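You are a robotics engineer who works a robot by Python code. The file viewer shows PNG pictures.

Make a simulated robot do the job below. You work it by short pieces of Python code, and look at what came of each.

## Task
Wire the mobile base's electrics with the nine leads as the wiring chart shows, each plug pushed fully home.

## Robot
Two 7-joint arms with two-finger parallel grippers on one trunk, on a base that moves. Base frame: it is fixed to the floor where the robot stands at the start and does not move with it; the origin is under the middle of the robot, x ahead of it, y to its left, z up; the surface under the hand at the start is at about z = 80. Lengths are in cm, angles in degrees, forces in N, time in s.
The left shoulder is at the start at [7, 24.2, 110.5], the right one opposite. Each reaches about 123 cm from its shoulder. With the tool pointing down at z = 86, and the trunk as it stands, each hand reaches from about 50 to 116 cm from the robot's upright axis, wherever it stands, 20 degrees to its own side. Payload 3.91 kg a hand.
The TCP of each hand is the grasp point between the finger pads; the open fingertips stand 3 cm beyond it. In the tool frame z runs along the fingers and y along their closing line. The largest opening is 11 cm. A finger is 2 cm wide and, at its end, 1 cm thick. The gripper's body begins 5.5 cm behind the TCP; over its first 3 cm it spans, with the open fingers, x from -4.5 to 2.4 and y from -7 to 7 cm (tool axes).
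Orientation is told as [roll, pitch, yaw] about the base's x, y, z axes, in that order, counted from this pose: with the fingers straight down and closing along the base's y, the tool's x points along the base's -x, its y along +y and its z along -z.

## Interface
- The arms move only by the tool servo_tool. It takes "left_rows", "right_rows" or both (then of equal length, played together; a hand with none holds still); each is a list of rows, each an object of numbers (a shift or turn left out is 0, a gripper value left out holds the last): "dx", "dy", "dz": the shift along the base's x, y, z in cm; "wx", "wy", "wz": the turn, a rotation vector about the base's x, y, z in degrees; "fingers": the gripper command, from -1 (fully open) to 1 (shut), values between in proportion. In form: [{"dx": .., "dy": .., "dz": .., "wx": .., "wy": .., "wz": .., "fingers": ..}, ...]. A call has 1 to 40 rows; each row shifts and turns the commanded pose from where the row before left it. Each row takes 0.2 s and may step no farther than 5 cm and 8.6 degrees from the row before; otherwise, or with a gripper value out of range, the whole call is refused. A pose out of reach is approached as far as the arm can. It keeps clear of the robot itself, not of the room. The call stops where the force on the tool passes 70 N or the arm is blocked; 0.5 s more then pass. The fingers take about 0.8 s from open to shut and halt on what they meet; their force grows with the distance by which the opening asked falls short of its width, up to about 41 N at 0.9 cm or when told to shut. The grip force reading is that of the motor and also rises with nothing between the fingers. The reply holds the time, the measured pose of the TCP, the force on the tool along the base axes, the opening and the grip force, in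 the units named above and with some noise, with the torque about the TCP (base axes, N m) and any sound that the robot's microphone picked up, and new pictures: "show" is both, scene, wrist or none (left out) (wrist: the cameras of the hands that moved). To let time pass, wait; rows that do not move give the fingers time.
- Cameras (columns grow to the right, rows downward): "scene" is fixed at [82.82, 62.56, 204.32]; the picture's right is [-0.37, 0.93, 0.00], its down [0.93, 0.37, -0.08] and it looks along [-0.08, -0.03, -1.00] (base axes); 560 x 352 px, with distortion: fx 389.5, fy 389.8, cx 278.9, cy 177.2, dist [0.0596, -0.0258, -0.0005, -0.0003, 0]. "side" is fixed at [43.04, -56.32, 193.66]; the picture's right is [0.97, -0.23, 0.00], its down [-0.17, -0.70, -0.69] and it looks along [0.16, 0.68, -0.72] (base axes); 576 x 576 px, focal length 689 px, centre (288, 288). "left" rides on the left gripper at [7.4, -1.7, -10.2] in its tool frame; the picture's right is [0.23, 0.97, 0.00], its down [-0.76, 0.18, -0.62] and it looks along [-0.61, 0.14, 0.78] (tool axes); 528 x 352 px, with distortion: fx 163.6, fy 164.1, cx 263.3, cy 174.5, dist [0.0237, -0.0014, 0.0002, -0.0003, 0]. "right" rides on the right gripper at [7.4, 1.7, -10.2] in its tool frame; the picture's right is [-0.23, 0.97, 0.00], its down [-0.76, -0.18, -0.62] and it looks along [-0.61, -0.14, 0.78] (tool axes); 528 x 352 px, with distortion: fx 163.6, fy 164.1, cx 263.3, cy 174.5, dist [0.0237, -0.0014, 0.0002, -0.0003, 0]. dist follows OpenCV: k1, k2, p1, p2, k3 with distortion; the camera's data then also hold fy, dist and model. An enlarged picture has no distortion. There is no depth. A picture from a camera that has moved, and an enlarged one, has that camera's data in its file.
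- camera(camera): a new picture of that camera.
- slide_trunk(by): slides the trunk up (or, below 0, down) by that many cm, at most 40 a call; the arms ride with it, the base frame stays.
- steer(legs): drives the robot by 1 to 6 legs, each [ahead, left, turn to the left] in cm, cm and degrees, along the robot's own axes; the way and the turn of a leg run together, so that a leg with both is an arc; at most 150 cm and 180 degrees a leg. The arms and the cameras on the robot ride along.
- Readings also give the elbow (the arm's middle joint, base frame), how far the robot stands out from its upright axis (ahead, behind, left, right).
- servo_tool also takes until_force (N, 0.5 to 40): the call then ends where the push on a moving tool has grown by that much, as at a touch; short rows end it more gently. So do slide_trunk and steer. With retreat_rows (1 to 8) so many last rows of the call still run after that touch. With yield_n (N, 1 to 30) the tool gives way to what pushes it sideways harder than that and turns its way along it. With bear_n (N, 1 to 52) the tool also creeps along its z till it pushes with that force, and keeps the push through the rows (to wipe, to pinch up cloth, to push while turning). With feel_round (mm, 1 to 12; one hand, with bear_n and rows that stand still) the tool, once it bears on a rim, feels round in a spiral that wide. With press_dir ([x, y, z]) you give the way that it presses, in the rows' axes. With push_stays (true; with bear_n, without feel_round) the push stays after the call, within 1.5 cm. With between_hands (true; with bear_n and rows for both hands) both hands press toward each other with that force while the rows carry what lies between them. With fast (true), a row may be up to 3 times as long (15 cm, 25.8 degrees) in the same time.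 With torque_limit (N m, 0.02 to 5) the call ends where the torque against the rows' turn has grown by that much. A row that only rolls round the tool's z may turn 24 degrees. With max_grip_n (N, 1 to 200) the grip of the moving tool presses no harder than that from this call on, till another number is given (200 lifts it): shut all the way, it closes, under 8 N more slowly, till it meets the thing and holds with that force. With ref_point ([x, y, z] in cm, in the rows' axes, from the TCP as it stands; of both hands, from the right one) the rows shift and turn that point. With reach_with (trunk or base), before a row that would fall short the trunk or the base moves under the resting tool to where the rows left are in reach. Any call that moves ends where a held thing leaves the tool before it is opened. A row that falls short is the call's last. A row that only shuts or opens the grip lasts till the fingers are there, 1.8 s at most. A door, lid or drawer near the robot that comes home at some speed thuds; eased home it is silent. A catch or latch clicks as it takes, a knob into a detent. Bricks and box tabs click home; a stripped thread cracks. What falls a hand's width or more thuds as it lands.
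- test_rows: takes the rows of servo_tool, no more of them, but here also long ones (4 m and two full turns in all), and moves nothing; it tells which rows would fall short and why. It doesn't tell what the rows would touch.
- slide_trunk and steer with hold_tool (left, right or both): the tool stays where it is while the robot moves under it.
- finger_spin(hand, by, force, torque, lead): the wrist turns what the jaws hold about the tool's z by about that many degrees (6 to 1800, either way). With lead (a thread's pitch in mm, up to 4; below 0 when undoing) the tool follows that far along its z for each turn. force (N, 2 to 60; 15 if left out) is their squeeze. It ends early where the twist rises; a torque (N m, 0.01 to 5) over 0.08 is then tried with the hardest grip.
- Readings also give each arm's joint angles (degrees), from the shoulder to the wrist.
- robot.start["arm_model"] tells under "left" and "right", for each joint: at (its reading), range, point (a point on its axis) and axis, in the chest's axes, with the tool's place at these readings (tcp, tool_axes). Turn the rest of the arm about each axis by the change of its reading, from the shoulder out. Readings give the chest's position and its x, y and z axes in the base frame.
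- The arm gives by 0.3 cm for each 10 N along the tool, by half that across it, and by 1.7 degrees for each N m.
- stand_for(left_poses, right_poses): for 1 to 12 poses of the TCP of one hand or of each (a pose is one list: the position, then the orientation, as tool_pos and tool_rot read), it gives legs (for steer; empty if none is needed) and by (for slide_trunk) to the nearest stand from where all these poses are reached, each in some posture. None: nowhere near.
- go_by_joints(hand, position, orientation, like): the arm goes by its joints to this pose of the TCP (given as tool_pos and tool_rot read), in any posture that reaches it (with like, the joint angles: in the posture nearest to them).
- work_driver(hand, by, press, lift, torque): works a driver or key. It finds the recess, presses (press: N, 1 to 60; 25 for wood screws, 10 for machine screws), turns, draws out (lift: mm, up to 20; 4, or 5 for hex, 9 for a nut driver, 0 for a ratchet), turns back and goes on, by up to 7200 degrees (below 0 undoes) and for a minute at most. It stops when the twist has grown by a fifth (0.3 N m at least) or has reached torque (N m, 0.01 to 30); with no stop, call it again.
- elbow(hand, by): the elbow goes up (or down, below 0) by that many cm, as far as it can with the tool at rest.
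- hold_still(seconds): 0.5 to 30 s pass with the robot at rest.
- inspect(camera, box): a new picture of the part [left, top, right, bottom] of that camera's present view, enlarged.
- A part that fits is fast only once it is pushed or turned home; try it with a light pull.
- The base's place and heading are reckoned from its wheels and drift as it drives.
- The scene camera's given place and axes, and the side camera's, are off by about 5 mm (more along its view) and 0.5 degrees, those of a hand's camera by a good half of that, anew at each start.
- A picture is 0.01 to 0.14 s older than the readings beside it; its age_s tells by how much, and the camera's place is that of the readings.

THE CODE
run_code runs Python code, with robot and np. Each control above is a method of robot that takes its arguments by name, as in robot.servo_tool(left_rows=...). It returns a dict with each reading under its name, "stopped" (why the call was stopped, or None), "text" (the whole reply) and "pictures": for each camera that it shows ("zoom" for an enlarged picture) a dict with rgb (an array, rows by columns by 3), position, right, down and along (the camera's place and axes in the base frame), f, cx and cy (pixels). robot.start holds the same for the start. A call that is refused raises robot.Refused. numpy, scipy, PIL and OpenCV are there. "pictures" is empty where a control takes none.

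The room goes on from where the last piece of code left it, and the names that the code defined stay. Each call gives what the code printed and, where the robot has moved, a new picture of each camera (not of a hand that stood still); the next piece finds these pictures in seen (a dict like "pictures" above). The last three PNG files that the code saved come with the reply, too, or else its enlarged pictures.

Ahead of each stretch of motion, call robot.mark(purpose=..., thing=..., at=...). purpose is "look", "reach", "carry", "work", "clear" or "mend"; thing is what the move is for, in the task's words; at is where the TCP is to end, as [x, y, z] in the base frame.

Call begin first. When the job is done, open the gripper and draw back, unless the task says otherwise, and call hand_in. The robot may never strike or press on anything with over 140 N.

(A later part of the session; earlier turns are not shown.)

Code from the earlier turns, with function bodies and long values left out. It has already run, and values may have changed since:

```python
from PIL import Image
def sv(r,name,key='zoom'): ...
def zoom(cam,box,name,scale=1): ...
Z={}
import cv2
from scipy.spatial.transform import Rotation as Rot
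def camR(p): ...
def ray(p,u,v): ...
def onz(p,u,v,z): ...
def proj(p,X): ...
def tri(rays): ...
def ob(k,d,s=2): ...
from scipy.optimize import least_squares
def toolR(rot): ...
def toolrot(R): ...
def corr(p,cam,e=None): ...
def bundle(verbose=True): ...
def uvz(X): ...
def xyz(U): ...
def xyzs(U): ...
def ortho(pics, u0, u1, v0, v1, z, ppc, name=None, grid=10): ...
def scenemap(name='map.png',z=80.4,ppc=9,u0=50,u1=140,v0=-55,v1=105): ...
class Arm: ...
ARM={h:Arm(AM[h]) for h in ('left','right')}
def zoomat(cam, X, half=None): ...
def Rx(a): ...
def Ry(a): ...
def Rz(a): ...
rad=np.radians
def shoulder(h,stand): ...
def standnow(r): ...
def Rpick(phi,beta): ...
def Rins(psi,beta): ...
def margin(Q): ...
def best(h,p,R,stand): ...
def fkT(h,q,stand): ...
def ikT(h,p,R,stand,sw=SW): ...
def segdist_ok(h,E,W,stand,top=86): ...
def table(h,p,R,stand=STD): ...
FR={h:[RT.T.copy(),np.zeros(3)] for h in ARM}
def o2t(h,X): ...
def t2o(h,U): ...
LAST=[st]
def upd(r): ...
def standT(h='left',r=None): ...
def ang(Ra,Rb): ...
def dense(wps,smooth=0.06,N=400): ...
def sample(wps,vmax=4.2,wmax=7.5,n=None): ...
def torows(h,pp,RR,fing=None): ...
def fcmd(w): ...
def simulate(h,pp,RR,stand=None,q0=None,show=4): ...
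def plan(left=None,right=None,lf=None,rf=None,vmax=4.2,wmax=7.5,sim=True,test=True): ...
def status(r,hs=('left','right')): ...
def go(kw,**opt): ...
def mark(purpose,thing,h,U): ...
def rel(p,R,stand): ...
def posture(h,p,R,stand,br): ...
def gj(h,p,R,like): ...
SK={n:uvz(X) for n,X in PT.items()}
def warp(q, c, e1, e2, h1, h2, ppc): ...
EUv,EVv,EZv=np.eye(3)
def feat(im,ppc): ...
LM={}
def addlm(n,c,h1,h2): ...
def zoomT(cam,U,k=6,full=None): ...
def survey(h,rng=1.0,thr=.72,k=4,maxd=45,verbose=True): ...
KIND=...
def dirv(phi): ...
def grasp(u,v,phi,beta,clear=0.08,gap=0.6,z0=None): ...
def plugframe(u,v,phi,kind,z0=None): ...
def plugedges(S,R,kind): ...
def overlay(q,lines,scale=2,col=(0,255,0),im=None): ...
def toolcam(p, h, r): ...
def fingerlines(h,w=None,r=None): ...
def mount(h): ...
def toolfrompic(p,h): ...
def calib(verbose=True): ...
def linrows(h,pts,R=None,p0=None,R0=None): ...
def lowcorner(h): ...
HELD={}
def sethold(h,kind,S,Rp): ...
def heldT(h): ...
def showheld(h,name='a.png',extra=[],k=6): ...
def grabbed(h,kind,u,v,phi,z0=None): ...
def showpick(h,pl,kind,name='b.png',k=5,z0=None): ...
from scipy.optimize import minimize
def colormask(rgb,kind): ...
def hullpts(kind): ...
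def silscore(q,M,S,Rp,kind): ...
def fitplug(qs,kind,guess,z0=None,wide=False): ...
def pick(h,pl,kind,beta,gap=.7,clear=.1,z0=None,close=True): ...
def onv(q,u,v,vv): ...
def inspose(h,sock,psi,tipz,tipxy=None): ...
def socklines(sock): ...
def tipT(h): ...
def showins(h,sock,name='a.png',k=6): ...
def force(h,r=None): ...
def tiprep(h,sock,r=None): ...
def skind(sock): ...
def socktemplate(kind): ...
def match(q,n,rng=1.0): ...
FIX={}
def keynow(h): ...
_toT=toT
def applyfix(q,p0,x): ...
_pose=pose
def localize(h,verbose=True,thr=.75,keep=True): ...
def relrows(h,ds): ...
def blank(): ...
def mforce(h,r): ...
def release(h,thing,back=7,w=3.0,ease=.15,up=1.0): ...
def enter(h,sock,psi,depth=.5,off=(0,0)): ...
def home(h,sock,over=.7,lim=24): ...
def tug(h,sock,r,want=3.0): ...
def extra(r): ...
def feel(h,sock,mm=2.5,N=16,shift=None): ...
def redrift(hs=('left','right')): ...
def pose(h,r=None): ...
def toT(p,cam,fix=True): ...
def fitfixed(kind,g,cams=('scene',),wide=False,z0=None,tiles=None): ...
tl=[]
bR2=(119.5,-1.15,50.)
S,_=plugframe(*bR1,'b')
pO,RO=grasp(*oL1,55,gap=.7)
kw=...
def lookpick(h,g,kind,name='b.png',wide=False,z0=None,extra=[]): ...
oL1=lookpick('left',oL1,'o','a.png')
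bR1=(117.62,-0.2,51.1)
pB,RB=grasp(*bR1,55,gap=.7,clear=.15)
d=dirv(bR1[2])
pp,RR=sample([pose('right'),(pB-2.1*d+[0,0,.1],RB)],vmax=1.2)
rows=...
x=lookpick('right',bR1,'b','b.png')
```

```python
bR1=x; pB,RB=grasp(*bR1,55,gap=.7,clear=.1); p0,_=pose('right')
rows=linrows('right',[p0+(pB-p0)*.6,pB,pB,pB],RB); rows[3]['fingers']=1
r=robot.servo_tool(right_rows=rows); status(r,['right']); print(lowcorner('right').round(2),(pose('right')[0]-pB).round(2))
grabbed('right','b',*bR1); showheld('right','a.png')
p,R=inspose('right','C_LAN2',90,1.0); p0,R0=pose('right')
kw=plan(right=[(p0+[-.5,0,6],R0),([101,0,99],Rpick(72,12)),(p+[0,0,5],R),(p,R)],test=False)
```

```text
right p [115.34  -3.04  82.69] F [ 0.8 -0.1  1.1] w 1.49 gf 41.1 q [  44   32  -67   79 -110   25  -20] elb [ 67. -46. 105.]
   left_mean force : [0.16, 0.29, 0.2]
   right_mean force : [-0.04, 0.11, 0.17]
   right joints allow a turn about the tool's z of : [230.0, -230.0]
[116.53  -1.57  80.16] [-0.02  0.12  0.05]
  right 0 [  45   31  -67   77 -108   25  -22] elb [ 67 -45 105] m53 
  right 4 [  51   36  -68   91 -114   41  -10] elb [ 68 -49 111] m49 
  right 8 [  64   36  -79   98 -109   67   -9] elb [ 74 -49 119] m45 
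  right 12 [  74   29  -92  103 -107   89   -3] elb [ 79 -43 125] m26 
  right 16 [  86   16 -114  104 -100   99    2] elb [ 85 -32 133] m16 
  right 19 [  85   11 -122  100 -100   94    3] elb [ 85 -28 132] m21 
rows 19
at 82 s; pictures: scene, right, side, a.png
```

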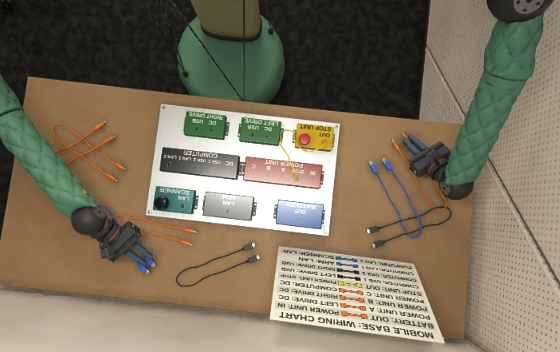

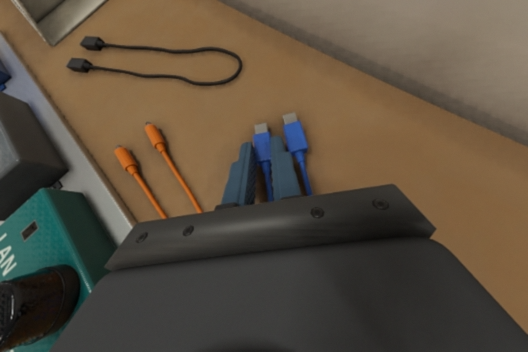

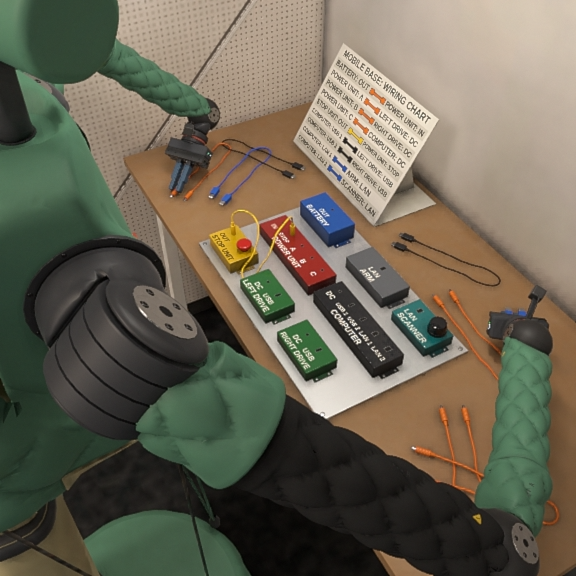

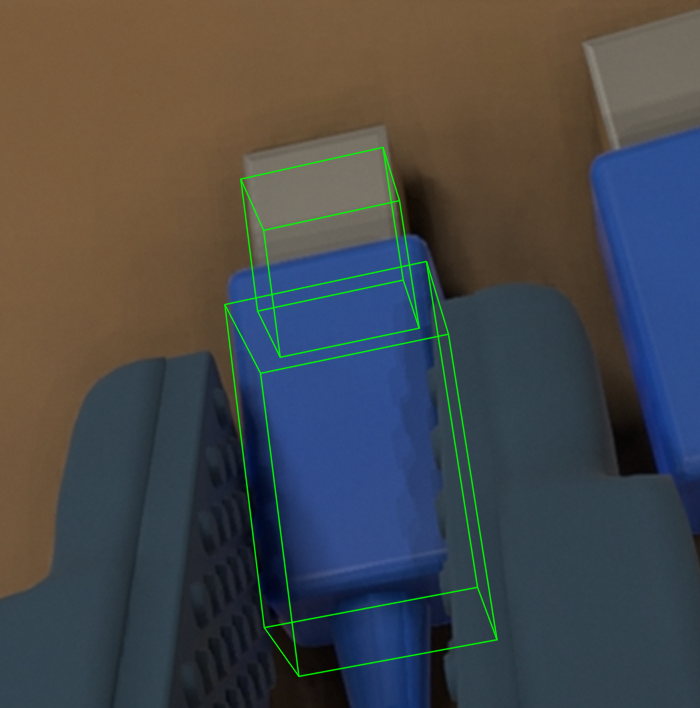

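```python
def fitheld(h,free=(1,1,0,0),name=None):
    # free: along the plug, sideways, height, pitch
    S,Rp=heldT(h); kind=HELD[h]['kind']; q=toT(zoomT(h,S-.8*Rp[:,2],6),h); M=colormask(q['rgb'],kind); fr=np.array(free,bool)
    def mk(x):
        y=np.zeros(4); y[fr]=x; R2=Rp@Ry(y[3]*.5); c=S-2*Rp[:,2]+Rp@[y[2],y[1],y[0]]; return c+2*R2[:,2],R2,y
    f=lambda x:-silscore(q,M,*mk(x)[:2],kind)+2000*mk(x)[2][1]**2
    x=np.zeros(fr.sum())
    for s_ in(.15,.05): x=minimize(f,x,method='Nelder-Mead',options=dict(initial_simplex=np.vstack([x,x+np.eye(len(x))*s_]),xatol=.003,fatol=.5)).x
    S2,R2,y=mk(x); print('held fit',y.round(3)); sethold(h,kind,S2,R2)
    if name: Image.fromarray(overlay(q,plugedges(S2,R2,kind),scale=1.5)[:,160:640]).save(name)
    return q
KIND['b'].update(pl=1.15)
fitheld('right',name='a.png'); fitheld('left',name='b.png')
p,R=inspose('right','C_LAN2',90,1.0); p0,R0=pose('right')
mark('carry','blue lead to COMPUTER: LAN 2','right',p)
kw=plan(right=[(p0+[-.5,0,6],R0),([101,0,99],Rpick(72,12)),(p+[0,0,5],R),(p,R)],sim=False)
r=go(kw); localize('right'); tiprep('right','C_LAN2'); q=showins('right','C_LAN2','c.png')
```

```text
held fit [ 0.228 -0.     0.     0.   ]
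held fit [ 0.027 -0.008  0.     0.   ]
rows 19
test: every row is in reach
right p [86.76  3.9  90.29] F [ 0.2 -1.  -0.8] w 1.46 gf 41.5 q [  82   14 -117  102 -103   98    4] elb [ 85. -30. 130.]
   right joints allow a turn about the tool's z of : [170.0, -170.0]
loc right [-0.14 -0.26  0.03 -0.16  0.09  0.2 ] reading [ 0.07 -0.15  0.1 ] C_LAN1.t:0.2 C_LAN2.t:0.5 C_LAN1:0.9 C_LAN2:0.1 RD_USB:0.2
tip-sock [-0.11 -0.11  0.98] seat gap 2.13 F [ 0.2 -1.  -0.8] w 1.46
at 86 s; pictures: scene, right, side, a.png, b.png, c.png
```

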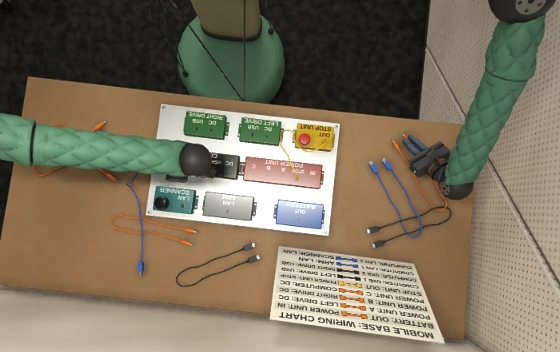

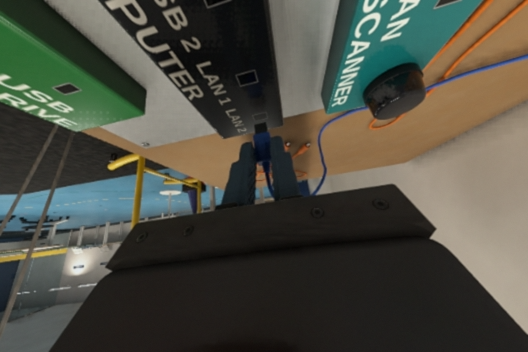

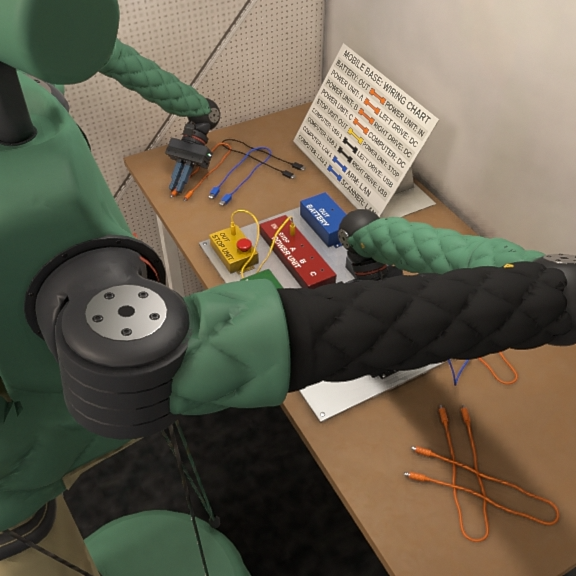

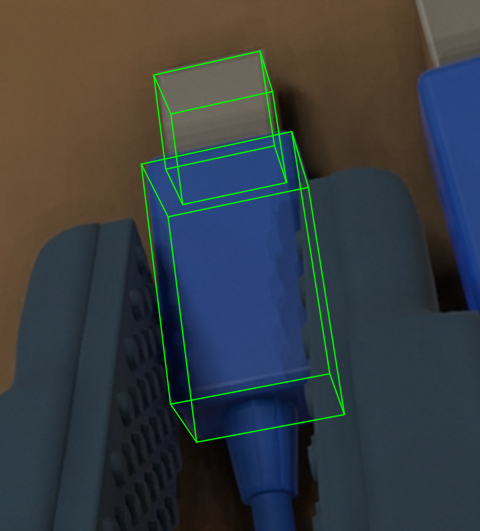

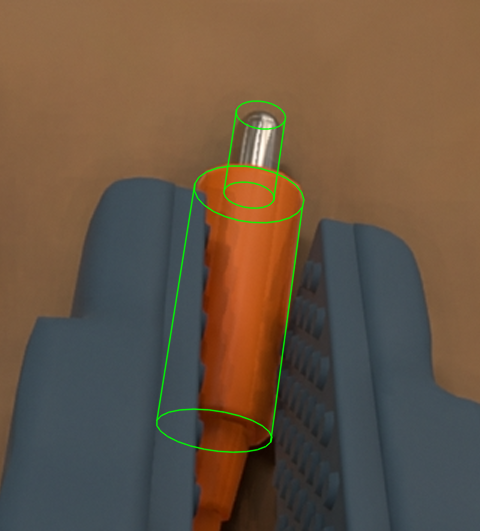

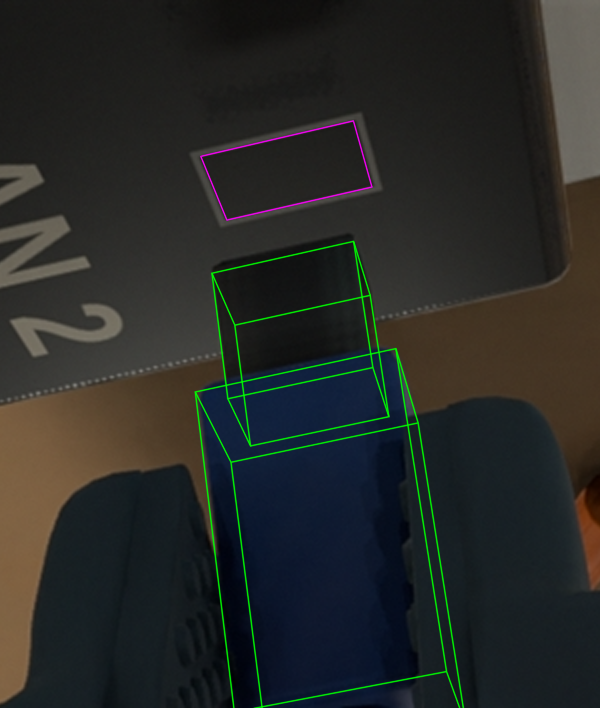

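```python
KIND['b'].update(pl=1.22)
def align(h,sock,psi,z1=.2):
    p,R=inspose(h,sock,psi,0); z0=tipT(h)[2]-SK[sock][2]
    zs=[z1+(z0-z1)*f for f in(.55,.15,0)]
    r=upd(robot.servo_tool(**{h+'_rows':linrows(h,[p+[0,0,z] for z in zs],R)})); localize(h,False); tiprep(h,sock)
    return tipT(h)-SK[sock]
def seat(h,sock,psi,thing,N=20,mm=2.5):
    mark('work',thing,h,inspose(h,sock,psi,-KIND[HELD[h]['kind']]['pl'])[0])
    e=align(h,sock,psi)
    r=feel(h,sock,mm,N,shift=(-e[0],-e[1],0) if np.hypot(*e[:2])>.09 else None)
    gap=(tipT(h)-SK[sock])[2]+KIND[HELD[h]['kind']]['pl']
    return r,gap
def tug(h,sock,N=3):
    z0=tipT(h)[2]; F0=force(h)
    r=upd(robot.servo_tool(**{h+'_rows':relrows(h,[(0,0,.04)]*10)},until_force=N)); localize(h,False); dz=tipT(h)[2]-z0
    print('tug:',(r['stopped'] or 'NOT HELD')[:32],'F0',F0.round(1),'F',force(h).round(1),'rose %.2f'%dz,r.get('heard')); return bool(r['stopped']),dz
r,gap=seat('right','C_LAN2',90,'blue plug into COMPUTER: LAN 2'); q=showins('right','C_LAN2','a.png')
if r.get('heard') and gap<.15: tug('right','C_LAN2'); tiprep('right','C_LAN2'); q=showins('right','C_LAN2','b.png')
```

```text
tip-sock [-0.06  0.08  0.13] seat gap 1.35 F [-0.6  0.2 -0.4] w 1.46
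tip-sock [ 0.   -0.07 -1.17] seat gap 0.05 F [-2.  -0.2  2.1] w 1.46
   the right tool went since the first touch : [0.02, 0.25, -0.71]
   heard : snap
  STOP: stopped in row 3 (right hand): it sank and bears again, or is held from two sides; the commanded pose is now t
tug: stopped in row 4 (right hand): t F0 [-2.  -0.2  2.1] F [-0.1  0.8 -3.8] rose 0.01 None
tip-sock [ 0.   -0.06 -1.16] seat gap 0.06 F [-0.1  0.8 -3.8] w 1.46
at 94 s; pictures: scene, right, side, a.png, b.png
```

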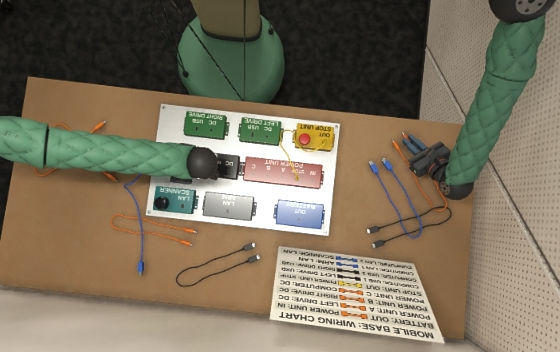

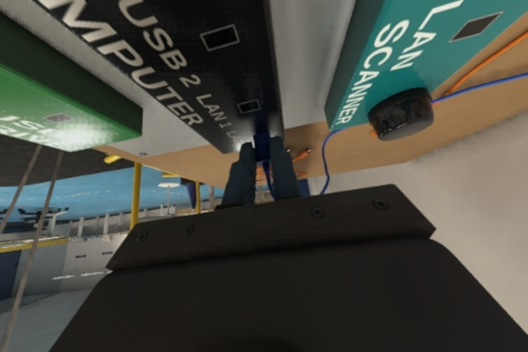

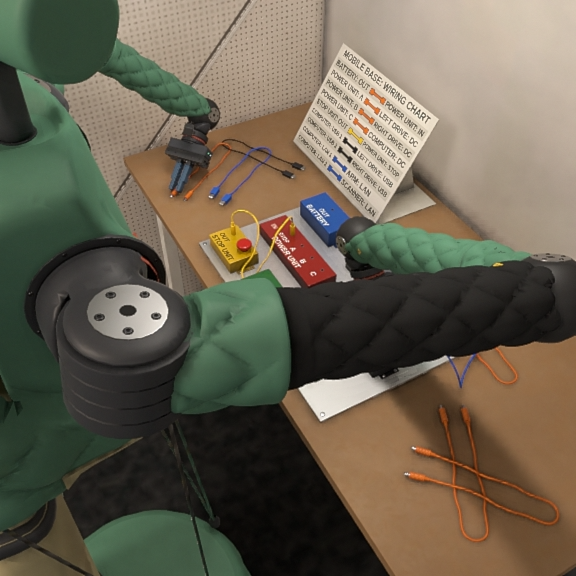

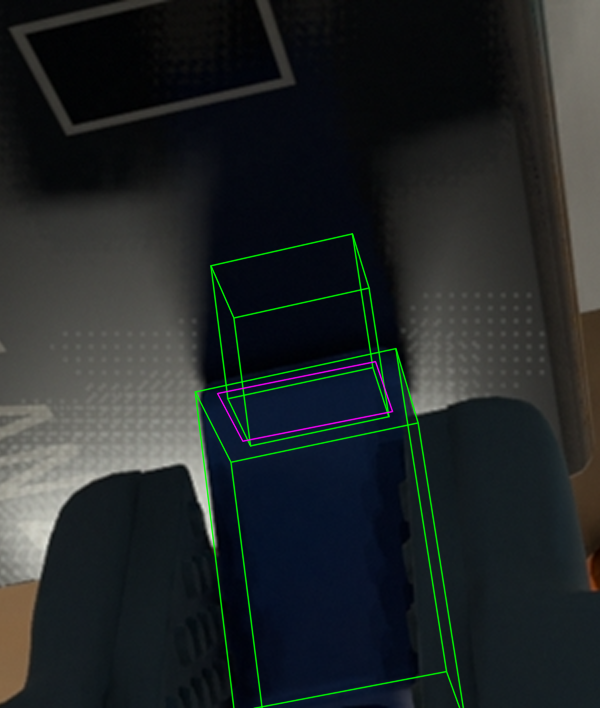

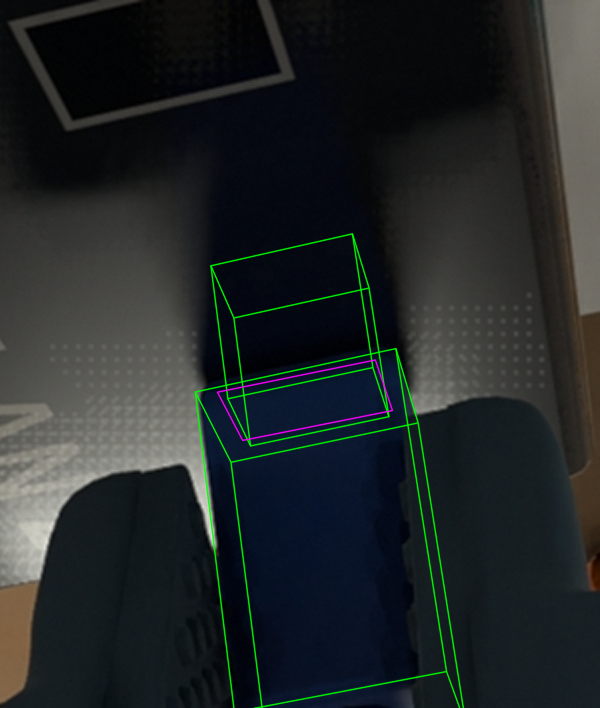

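```python
r=release('right','blue plug',ease=.1)
tl=[]; c=onz(toT(seen['scene'],'scene'),141,268,80.6); print(c)
bR2=fitfixed('b',(c[0]+1,c[1],5),wide=True,tiles=tl); print(bR2)
Image.fromarray(np.hstack(tl)).save('a.png')
print('dome',tri([ray(toT(Z['s3'],'scene'),235/2,530/2),ray(toT(Z['p2'],'side'),594/2,567/2)]))
pB,RB=grasp(*bR2,50)
kw=plan(right=[([95,4,103],Rpick(60,0)),(pB+[-3,0,12],Rpick(bR2[2]+10,42)),(pB+[0,0,3.5],RB)],rf=fcmd(3.4),test=False)
```

```text
right p [87.    8.61 94.69] F [-0.1 -0.1  0. ] w 2.98 gf 0.0 q [  87    8 -118  100  -96  100    4] elb [ 86. -25. 134.]
   right joints allow a turn about the tool's z of : [170.0, -170.0]
[119.36208151  -3.45107805  80.6       ]
(120.34, -3.23, 10.6)
dome (array([98.70060434,  1.23054667, 86.02060164]), [0.058721440173551756, 0.05872144017356802])
  right 0 [  89    6 -121   98  -93   97    3] elb [ 86 -23 136] m17 
  right 4 [  91   17 -113  103  -91   87    9] elb [ 85 -33 137] m28 
  right 8 [  89   29 -106  105  -97   72   20] elb [ 81 -43 136] m38 
  right 12 [  85   35 -106  102 -115   53   38] elb [ 78 -48 133] m40 
  right 16 [  71   34  -97   92 -149   45   66] elb [ 76 -48 122] m14 
  right 19 [  65   31  -96   85 -164   45   79] elb [ 76 -45 117] m0 
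rows 19
at 96 s; pictures: scene, right, side, a.png
```

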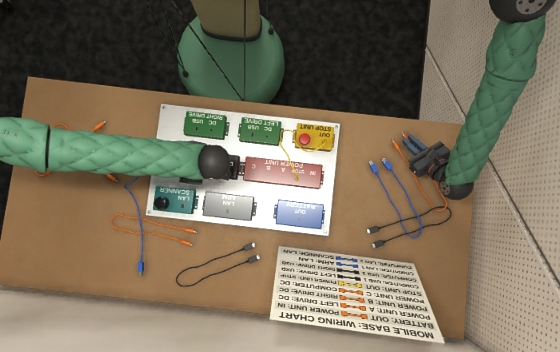

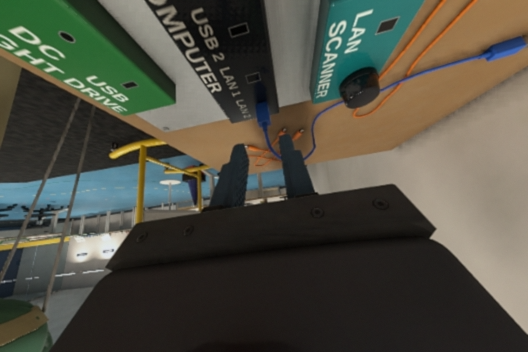

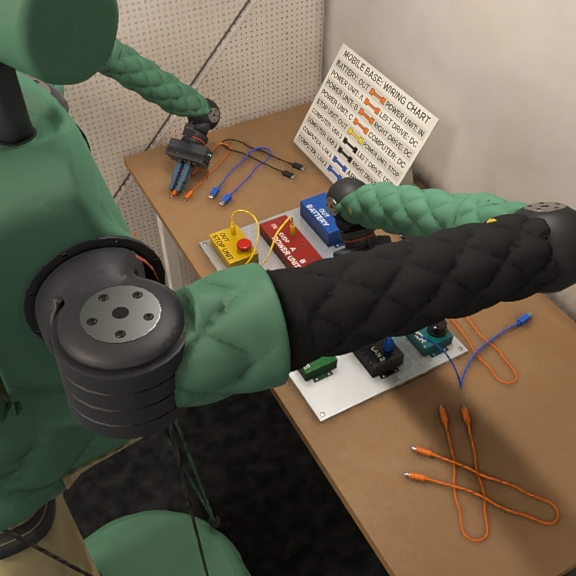

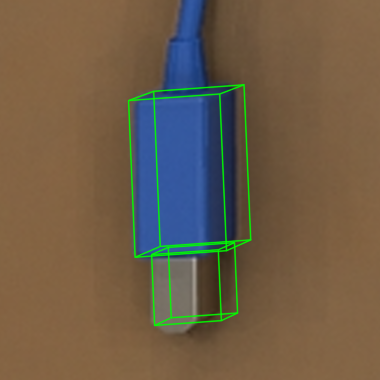

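```python
KIND['B']=dict(KIND['b'],w=1.2,t=1.6,pw=.8,pt=1.17); KIND['K']=dict(KIND['k'],w=.85,t=1.7,pw=.45,pt=1.2)
_cm=colormask
def colormask(rgb,kind): return _cm(rgb,kind.lower())
tl=[]; bR2=fitfixed('B',bR2,cams=('scene','side'),tiles=tl); print(bR2); Image.fromarray(np.hstack(tl)).save('a.png')
def sweep(h,p,R,a,b,step=12):
    sws=np.arange(a,b,step*1.); Q,E=ikT(h,p,R,standT(h),rad(sws))
    for i in range(len(Q)):
        j=0 if margin(Q[i,0])>margin(Q[i,2]) else 2; print('   ',sws[i],Q[i,j].round().astype(int),Q[i,j+1,4:].round().astype(int),E[i].round(),margin(Q[i,j]).round(),margin(Q[i,j+1]).round())
for be in (50,55):
    print(be); sweep('right',*grasp(*bR2,be),-130,-30)
for psi in (0,180): print(psi,table('right',SK['SC_LAN']+[0,0,4],Rins(psi,52),standT()))
```

```text
(120.27, -3.31, 9.3)
50
    -130.0 [  87   18 -138   82   12  -39  -58] [-168   39  122] [ 84. -34. 132.] 9.0 -4.0
    -118.0 [  81   23 -127   82   13  -40  -71] [-167   40  109] [ 82. -38. 128.] 20.0 -3.0
    -106.0 [  74   26 -114   82   13  -42  -83] [-167   42   97] [ 79. -41. 123.] 33.0 -3.0
    -94.0 [  65   29 -101   82   13  -44  -94] [-167   44   86] [ 76. -43. 117.] 46.0 -3.0
    -82.0 [  57   29  -88   82   12  -46 -106] [-168   46   74] [ 73. -43. 112.] 52.0 -4.0
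    -70.0 [  48   28  -74   82   11  -47 -117] [-169   47   63] [ 70. -42. 106.] 51.0 -5.0
    -58.0 [  41   25  -61   82    9  -49 -127] [-171   49   53] [ 66. -40. 101.] 45.0 -7.0
    -46.0 [  34   21  -49   82    7  -50 -138] [-173   50   42] [ 63. -37.  97.] 34.0 -9.0
    -34.0 [  28   16  -38   82    5  -51 -148] [-175   51   32] [ 60. -32.  93.] 24.0 -11.0
55
    -130.0 [  86   18 -138   82    5  -42  -52] [-175   42  128] [ 84. -34. 131.] 9.0 -11.0
    -118.0 [  80   23 -127   82    5  -43  -64] [-175   43  116] [ 82. -38. 127.] 20.0 -11.0
    -106.0 [  73   27 -115   82    4  -44  -76] [-176   44  104] [ 79. -41. 122.] 32.0 -12.0
    -94.0 [  64   29 -101   82    4  -44  -88] [-176   44   92] [ 76. -43. 116.] 46.0 -12.0
    -82.0 [ 56  30 -88  82   3 -45 -99] [-177   45   81] [ 72. -44. 111.] 53.0 -13.0
    -70.0 [  47   28  -74   82    3  -45 -111] [-177   45   69] [ 69. -43. 105.] 51.0 -13.0
    -58.0 [  39   26  -61   82    2  -45 -122] [-178   45   58] [ 65. -41. 101.] 49.0 -14.0
    -46.0 [  33   21  -49   82    1  -46 -134] [-179   46   46] [ 62. -37.  96.] 38.0 -15.0
    -34.0 [  27   16  -38   82    0  -46 -145] [-180   46   35] [ 59. -33.  93.] 27.0 -16.0
0  | m 30 sw-108 [-136..-64 n19] [  80   12 -115   68  122  -84 -132] | m 30 sw-108 [-136..-64 n19] [  80   12 -115   68  -58   84   48]
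180  | m 41 sw -88 [-132..-4 n25] [  67   25 -102  102   25  -74   95] | m 17 sw-116 [-132..-80 n14] [  87   16 -128  102 -147   63  -64]
at 96 s; pictures: a.png
```

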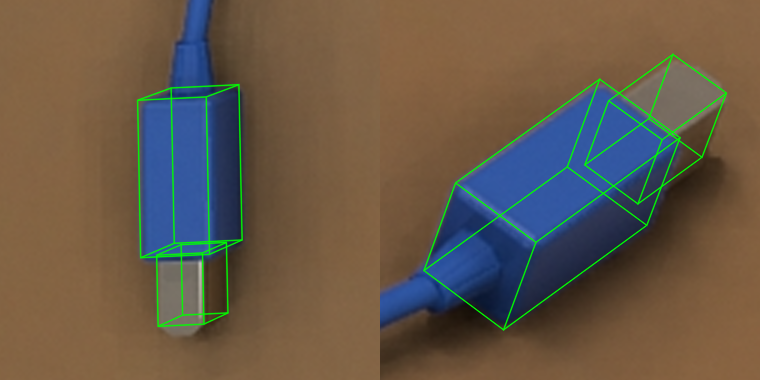

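```python
pB,RB=grasp(bR2[0],bR2[1],bR2[2]+4,44)
mark('reach','blue lead on the right, second plug','right',pB)
kw=plan(right=[([96,5,103],Rpick(60,0)),(pB+[-3,0,12],Rpick(bR2[2]+14,36)),(pB+[0,0,3.5],RB)],rf=fcmd(3.2),test=False)
t=robot.test_rows(**kw)['text']; print(t)
if t.startswith('every'):
    r=go(kw); bR2=lookpick('right',bR2,'B','a.png')
else: blank()
```

```text
right 0 [  89    6 -121   98  -93   97    3] elb [ 86 -23 136] m17 
  right 4 [  91   17 -113  102  -90   87    9] elb [ 85 -32 137] m28 
  right 8 [  88   28 -106  103  -97   72   19] elb [ 82 -42 136] m40 
  right 12 [  85   34 -106   98 -113   52   36] elb [ 78 -48 133] m41 
  right 16 [  71   32 -100   87 -145   44   65] elb [ 77 -46 122] m18 
  right 18 [  69   30 -100   84 -153   43   72] elb [ 77 -44 120] m11 
rows 18
every row is in reach
right p [117.12  -4.23  86.35] F [-0.  -0.5  0.1] w 3.16 gf 0.0 q [  64   32  -93   86 -154   47   68] elb [ 75. -46. 117.]
   right joints allow a turn about the tool's z of : [140.0, -290.0]
plug (120.56, -3.16, 8.6) was (120.27, -3.31, 9.3)
at 101 s; pictures: scene, right, side, a.png
```

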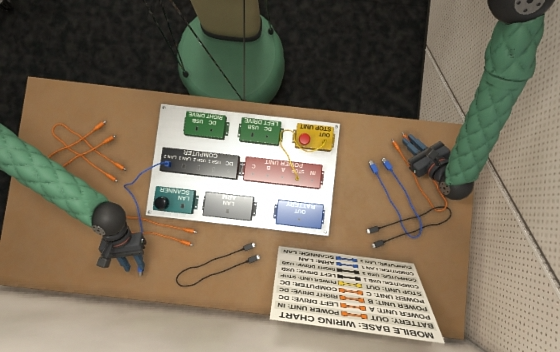

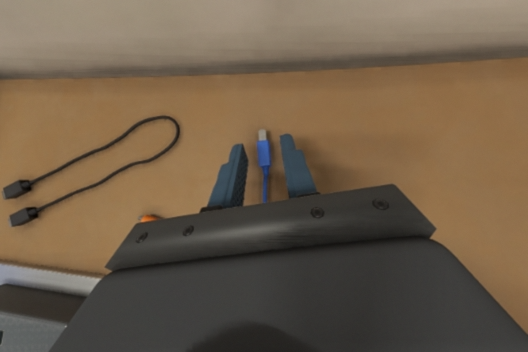

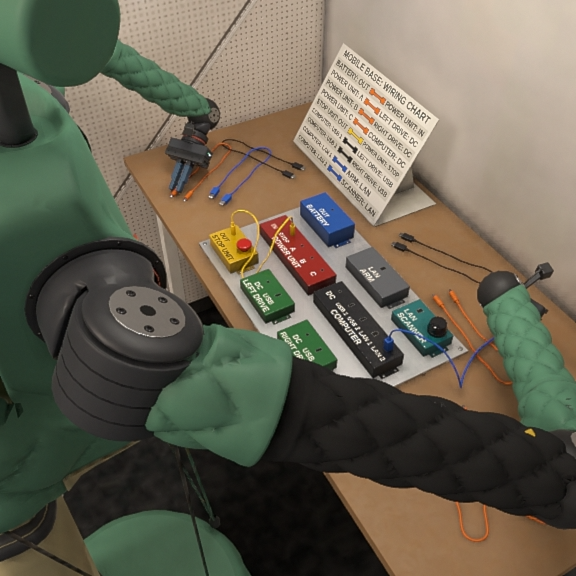

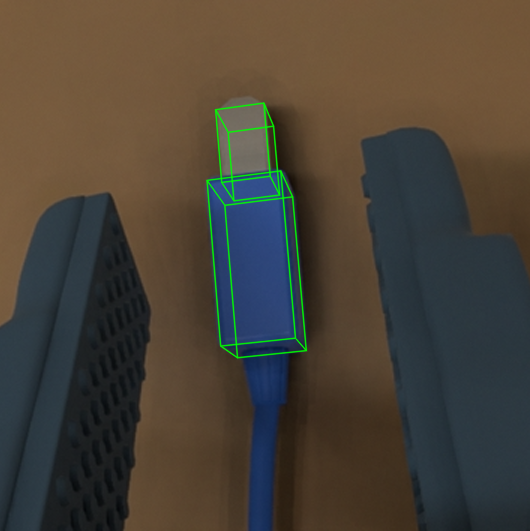

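```python
KIND['b'].update(pl=1.35); KIND['B'].update(pl=1.35)
if pick('right',(bR2[0],bR2[1],bR2[2]+2.5),'B',44,gap=.6):
    fitheld('right',name='a.png')
    p,R=inspose('right','SC_LAN',0,1.0); p0,R0=pose('right')
    mark('carry','blue lead to SCANNER: LAN','right',p)
    kw=plan(right=[(p0+[-1,0,6],Rpick(10,35)),([108,2,97],Rpick(4,-10)),(p+[0,0,4],R),(p,R)],test=False)
    t=robot.test_rows(**kw)['text']; print(t)
    if t.startswith('every'):
        r=go(kw); localize('right'); tiprep('right','SC_LAN'); q=showins('right','SC_LAN','c.png')
```

```text
pre [-0.1   0.06  0.42] [-0.   0.2 -0.9]
right p [117.19  -3.83  82.83] F [-0.7 -0.6  1. ] w 1.17 gf 40.9 q [  61   30  -92   82 -158   46   70] elb [ 75. -44. 114.]
   right joints allow a turn about the tool's z of : [130.0, -290.0]
err [-0.03 -0.02 -0.12] corner [118.54  -3.57  79.99]
held fit [-0.047 -0.025  0.     0.   ]
  right 0 [  62   29  -94   80 -157   45   71] elb [ 75 -43 115] m7 
  right 4 [  74   29  -97   85 -124   60   58] elb [ 79 -43 124] m40 
  right 8 [ 78  23 -97  80 -95  81  53] elb [ 82 -38 127] m34 
  right 12 [ 76  16 -97  70 -72  96  52] elb [ 83 -32 125] m19 
  right 16 [  76   10 -109   60  -57   96   46] elb [ 84 -26 124] m19 
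rows 16
every row is in reach
right p [101.     7.34  89.63] F [ 0.1  0.3 -0.9] w 1.17 gf 41.1 q [ 68  13 -92  64 -71 103  52] elb [ 82. -29. 118.]
   right joints allow a turn about the tool's z of : [140.0, -220.0]
loc right [-0.29 -0.09 -0.16  0.09  0.06  0.18] reading [ 0.01 -0.   -0.03] ARM_LAN.t:1.2 ARM_LAN:0.5 SC_LAN:0.2
tip-sock [-0.23 -0.18  0.97] seat gap 2.32 F [ 0.1  0.3 -0.9] w 1.17
at 107 s; pictures: scene, right, side, a.png, c.png
```

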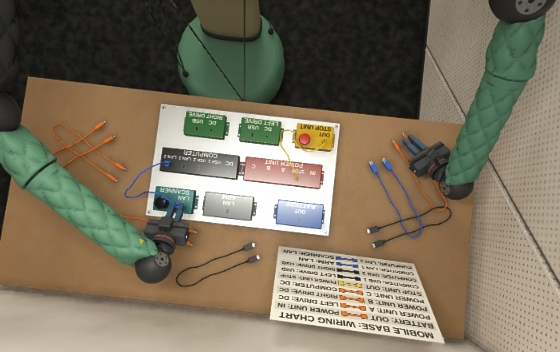

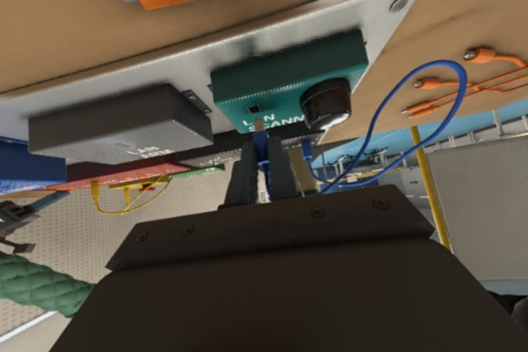

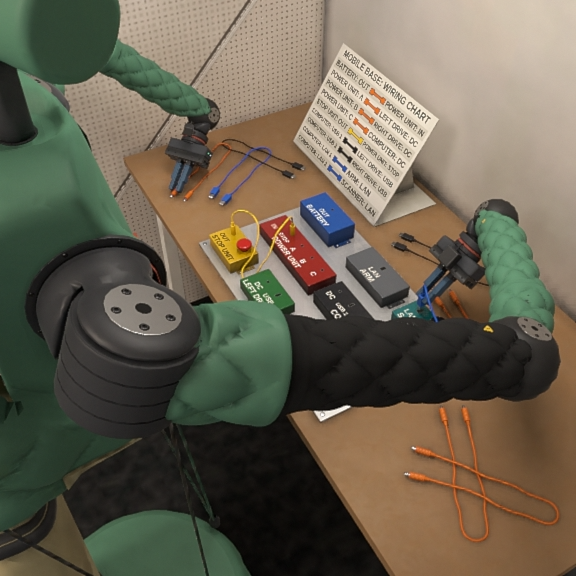

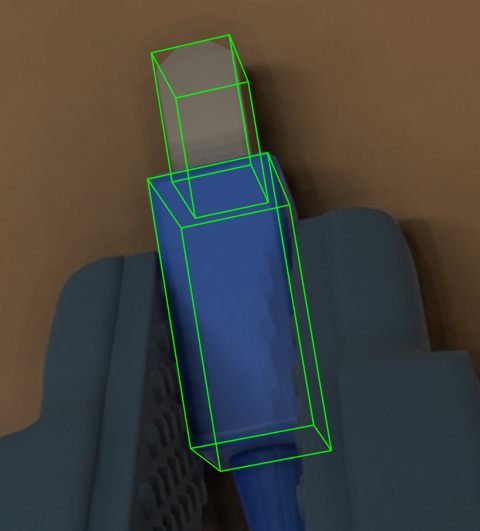

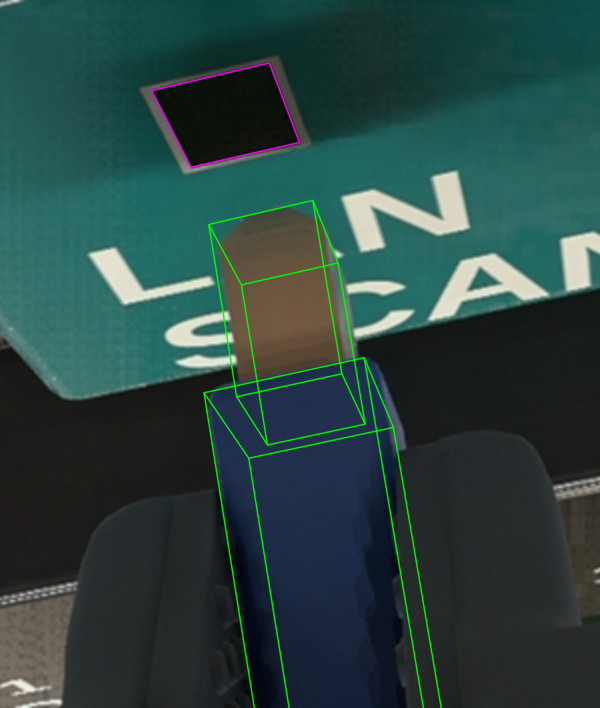

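```python
KIND['b'].update(t=1.25); KIND['B'].update(w=1.25)
HELD['right']['S']=HELD['right']['S']+[0,.045,0]
def finish(h,sock,psi,thing,N=20,mm=2.5,rel=True,**kw):
    r,gap=seat(h,sock,psi,thing,N,mm)
    if not(r.get('heard') and gap<.16): showins(h,sock,'a.png'); return False
    ok,dz=tug(h,sock); tiprep(h,sock)
    S,Rp=heldT(h); q=toT(zoomT(h,S,6),h); im=overlay(q,plugedges(S,Rp,HELD[h]['kind']),scale=1.3); Image.fromarray(im[:,140:540]).save('a.png')
    if ok and dz<.09 and rel: release(h,thing.split(' into')[0],ease=.08,**kw); return True
    return False
print(finish('right','SC_LAN',0,'blue plug into SCANNER: LAN',back=6,up=2))
```

```text
tip-sock [0.24 0.11 0.25] seat gap 1.60 F [ 0.2  1.  -1.2] w 1.17
tip-sock [ 0.11  0.09 -1.08] seat gap 0.27 F [-3.  -1.   4.7] w 1.17
   the right tool went since the first touch : [0.33, 0.21, -1.33]
   heard : snap
  STOP: stopped in row 3 (right hand): it sank and bears again, or is held from two sides; the commanded pose is now t
False
at 113 s; pictures: scene, right, side, a.png
```

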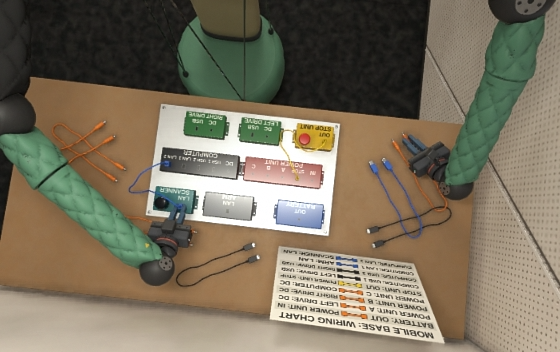

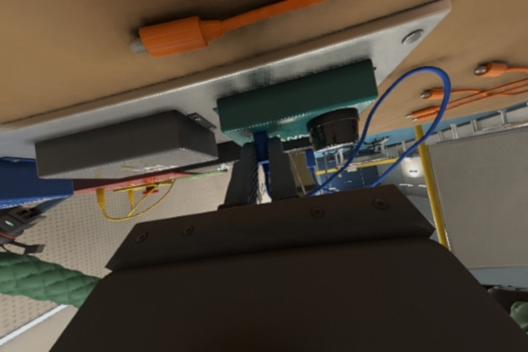

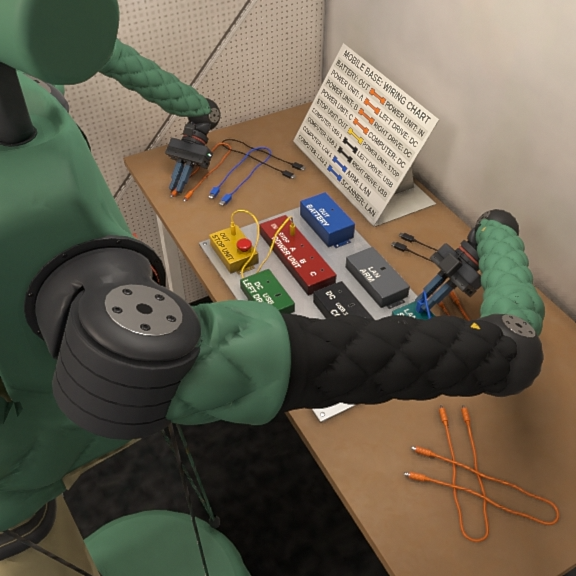

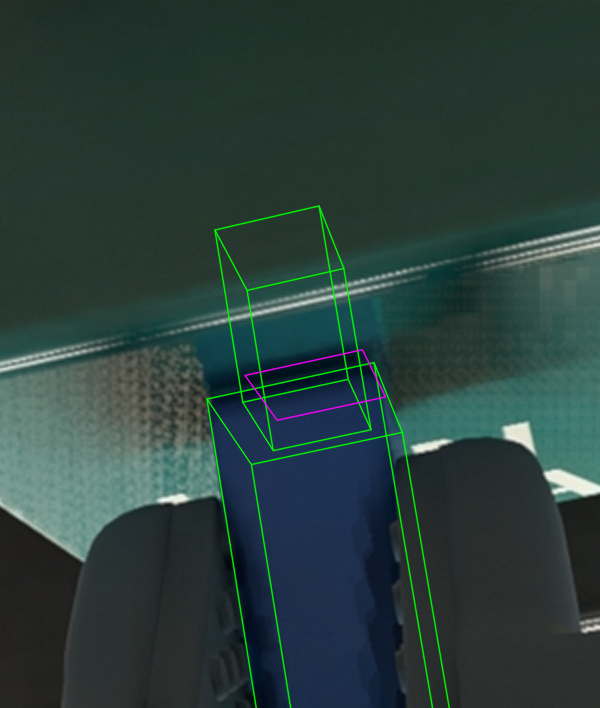

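```python
def snap_(h):
    S,Rp=heldT(h); return robot.inspect(camera=h,box=[219,105,307,164])['pictures']['zoom']['rgb']
a=snap_('right')
r=upd(robot.servo_tool(right_rows=relrows('right',[(0,0,-.13)]*8),until_force=20)); print(r['stopped'],r.get('heard'),force('right').round(1))
b=snap_('right'); localize('right'); tiprep('right','SC_LAN')
Image.fromarray(cv2.resize(np.hstack([a[:,140:400],b[:,140:400]]),None,fx=2,fy=2,interpolation=cv2.INTER_CUBIC)).save('a.png')
```

```text
stopped in row 7 (right hand): the force on the tool changed by as much as was asked; the commanded pose now lies on the row's line, as far along as the tool got None [-3.3  0.1  2.6]
loc right [ 0.02 -0.03  0.07  0.04  0.04  0.02] reading [ 0.05 -0.07  0.14] 
tip-sock [ 0.18  0.08 -1.09] seat gap 0.26 F [-3.3  0.1  2.6] w 1.17
at 115 s; pictures: scene, side, a.png
```

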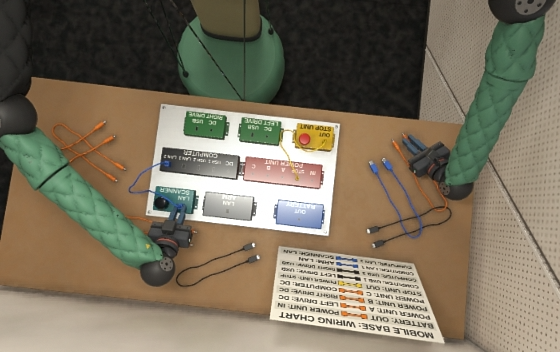

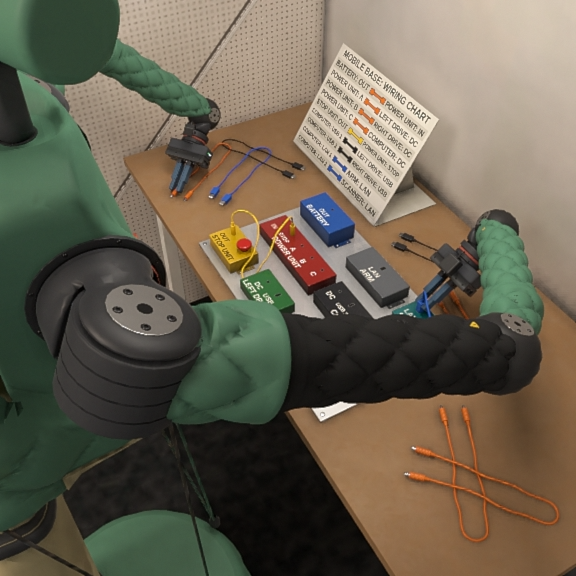

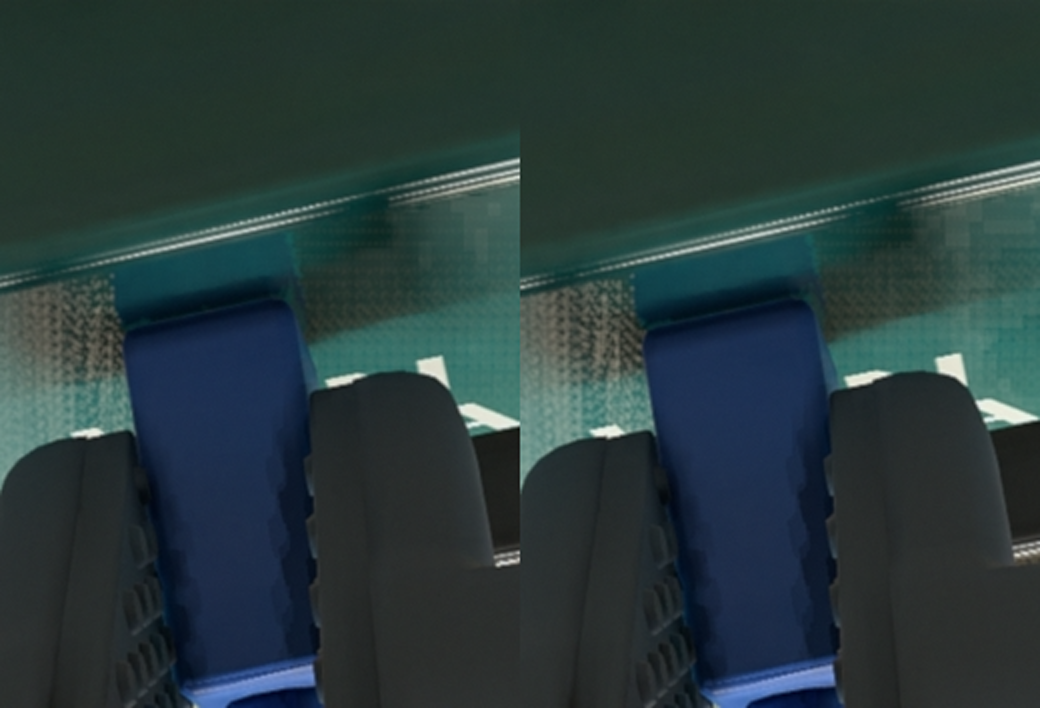

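```python
LOC={h:None for h in ARM}
def localize(h,verbose=True,thr=.75,keep=True):
    FIX.pop(keynow(h),None); p0,R0=_pose(h)
    pr=o2t(h,LAST[0][h+'_tool_pos'])-p0; rr=np.degrees(Rot.from_matrix(FR[h][0]@toolR(LAST[0][h+'_tool_rot'])@R0.T).as_rotvec()); m=np.r_[pr,rr]/2; m0=m.copy()
    near=LOC[h] is not None and np.linalg.norm(LOC[h][0]-p0)<5
    if near: m=m+LOC[h][1]
    FIX[keynow(h)]=m; o=survey(h,.7,thr,k=5,verbose=False,maxd=40)
    qs=[_toT(x[1],h) for x in o]
    def res(x): return np.array([proj(applyfix(q,p0,x),LM[b[2]][0])[0]-[b[3],b[4]] for q,b in zip(qs,o)]).reshape(-1,2)
    f=lambda x:np.r_[res(x).ravel()/.7,(x[:3]-m[:3])/(.1 if near else .15),(x[3:]-m[3:])/.15]
    s=least_squares(f,m,loss='soft_l1'); FIX[keynow(h)]=s.x
    if len(o)>=2: LOC[h]=(p0,(s.x-m0) if not near else .5*(s.x-m0)+.5*LOC[h][1])
    if verbose: print('loc',h,s.x.round(2),' '.join('%s:%.1f'%(b[2],np.hypot(*e)) for b,e in zip(o,res(s.x))))
    return o
_survey=survey
def survey(h,rng=1.0,thr=.72,k=4,maxd=45,verbose=True):
    full=robot.camera(camera=h)['pictures'][h]; qf=toT(full,h); out=[]; pics=[]
    for n,(c,*_) in LM.items():
        d=c-qf['position']; dist=np.linalg.norm(d)
        if d@qf['along']<0.4*dist or dist>maxd or -d[2]/dist<0.2: continue
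        u,v=proj(qf,c)[0]
        if not(8<u<520 and 8<v<270): continue
        p=None
        for pp in pics:
            if warp(toT(pp,h),c,EUv,EVv,LM[n][1]+rng,LM[n][2]+rng,3)[1].all(): p=pp;break
        if p is None: p=zoomT(h,c,k if dist>13 else 3,full); pics.append(p)
        q=toT(p,h); m=match(q,n,rng)
        if m and m[1]>thr:
            uv=proj(q,c+m[0])[0]; out.append((h,{a:b for a,b in p.items() if a!='rgb'},n,uv[0],uv[1],0))
    return out
ok,dz=tug('right','SC_LAN')
if ok and dz<.15: release('right','blue plug',ease=.08,back=6,up=3)
p0,R0=pose('left')
for top in ([92,86,128],[96,80,125],[90,80,130]):
    print(top); simulate('left',*sample([(p0,R0),(p0+[1,1,8],R0),(np.array([84,84,108.]),Rpick(-175,20)),(np.array(top,float),Rpick(130,-20))]),show=5)
blank()
```

```text
tug: stopped in row 6 (right hand): t F0 [-3.3  0.1  2.6] F [ 3.1  0.7 -3.7] rose 0.05 None
right p [105.86   7.44  94.24] F [0.1 0.3 0.1] w 2.98 gf 0.1 q [ 73  10 -94  55 -65 107  48] elb [ 84. -26. 122.]
   right joints allow a turn about the tool's z of : [130.0, -220.0]
[92, 86, 128]
  left 0 [  67   73 -114   71  127  -94   22] elb [ 49  79 129] m21 
  left 5 [  86   80 -116   79  115 -102   23] elb [ 45  81 136] m12 
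  left 10 [ 105   83 -119   85   95  -94    4] elb [ 42  82 139] m20 
  left 15 [ 127   86 -128   86   96  -86  -28] elb [ 39  82 140] m19 
  left 20 [ 135   86 -130   81  109  -84  -56] elb [ 39  82 141] m17 
[96, 80, 125]
  left 0 [  67   73 -114   71  127  -94   22] elb [ 49  79 129] m21 
  left 5 [  87   80 -117   79  115 -102   23] elb [ 44  81 136] m12 
  left 10 [ 113   83 -129   85   96  -93    4] elb [ 42  82 140] m18 
  left 15 [ 106   85 -108   86   95  -85  -25] elb [ 41  82 139] m29 
  left 20 [ 112   83 -110   84  108  -79  -51] elb [ 42  82 141] m35 
[90, 80, 130]
  left 0 [  67   73 -114   71  127  -94   22] elb [ 49  79 129] m21 
  left 5 [  86   80 -116   79  115 -102   23] elb [ 45  81 136] m12 
  left 10 [ 106   84 -120   85   95  -94    4] elb [ 42  82 139] m20 
  left 15 [ 131   88 -130   90   95  -88  -24] elb [ 38  82 140] m17 
  left 20 [ 156   89 -146   91  106  -86  -48] elb [ 36  82 140] m0
at 119 s; pictures: scene, right, side, z.png
```

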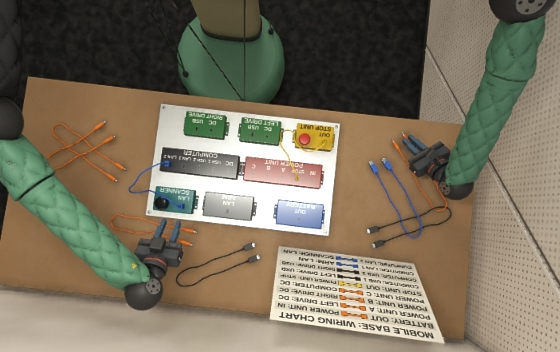

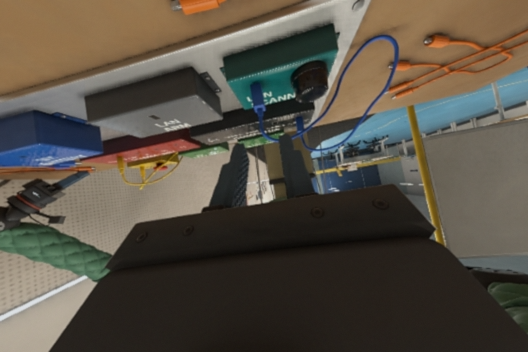

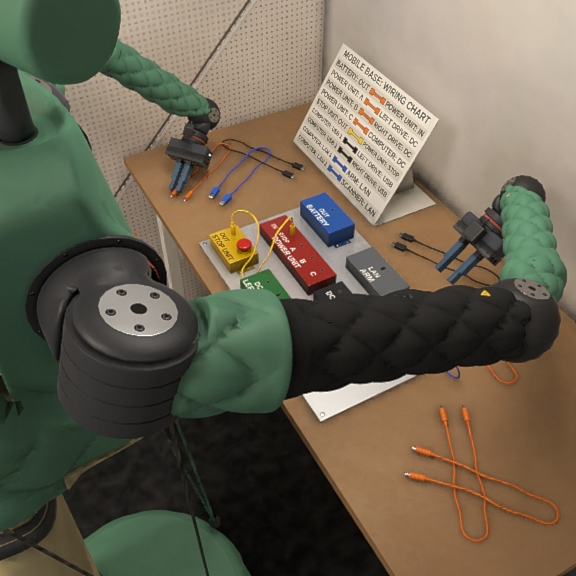

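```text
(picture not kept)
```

```python
mark('carry','orange lead, drawn out of the black lead','left',[97,82,130])
kw=plan(left=[(p0+[1,1,8],Rpick(-143,52)),([84,82,104],Rpick(-165,32)),([96,83,116],Rpick(175,15))],sim=False,test=False,vmax=3.5)
t=robot.test_rows(**kw)['text']; print(t)
if t.startswith('every'): r=go(kw)
Z['t']=zoom('side',[150,40,340,230],'a.png',1.4)
```

```text
rows 15
every row is in reach
left p [ 96.11  82.94 116.14] F [-0.3  0.4 -0.2] w 0.99 gf 40.8 q [  93   75  -97   77   90 -101   -3] elb [ 50.  79. 139.]
   left joints allow a turn about the tool's z of : [160.0, -170.0]
at 123 s; pictures: scene, left, side, a.png
```

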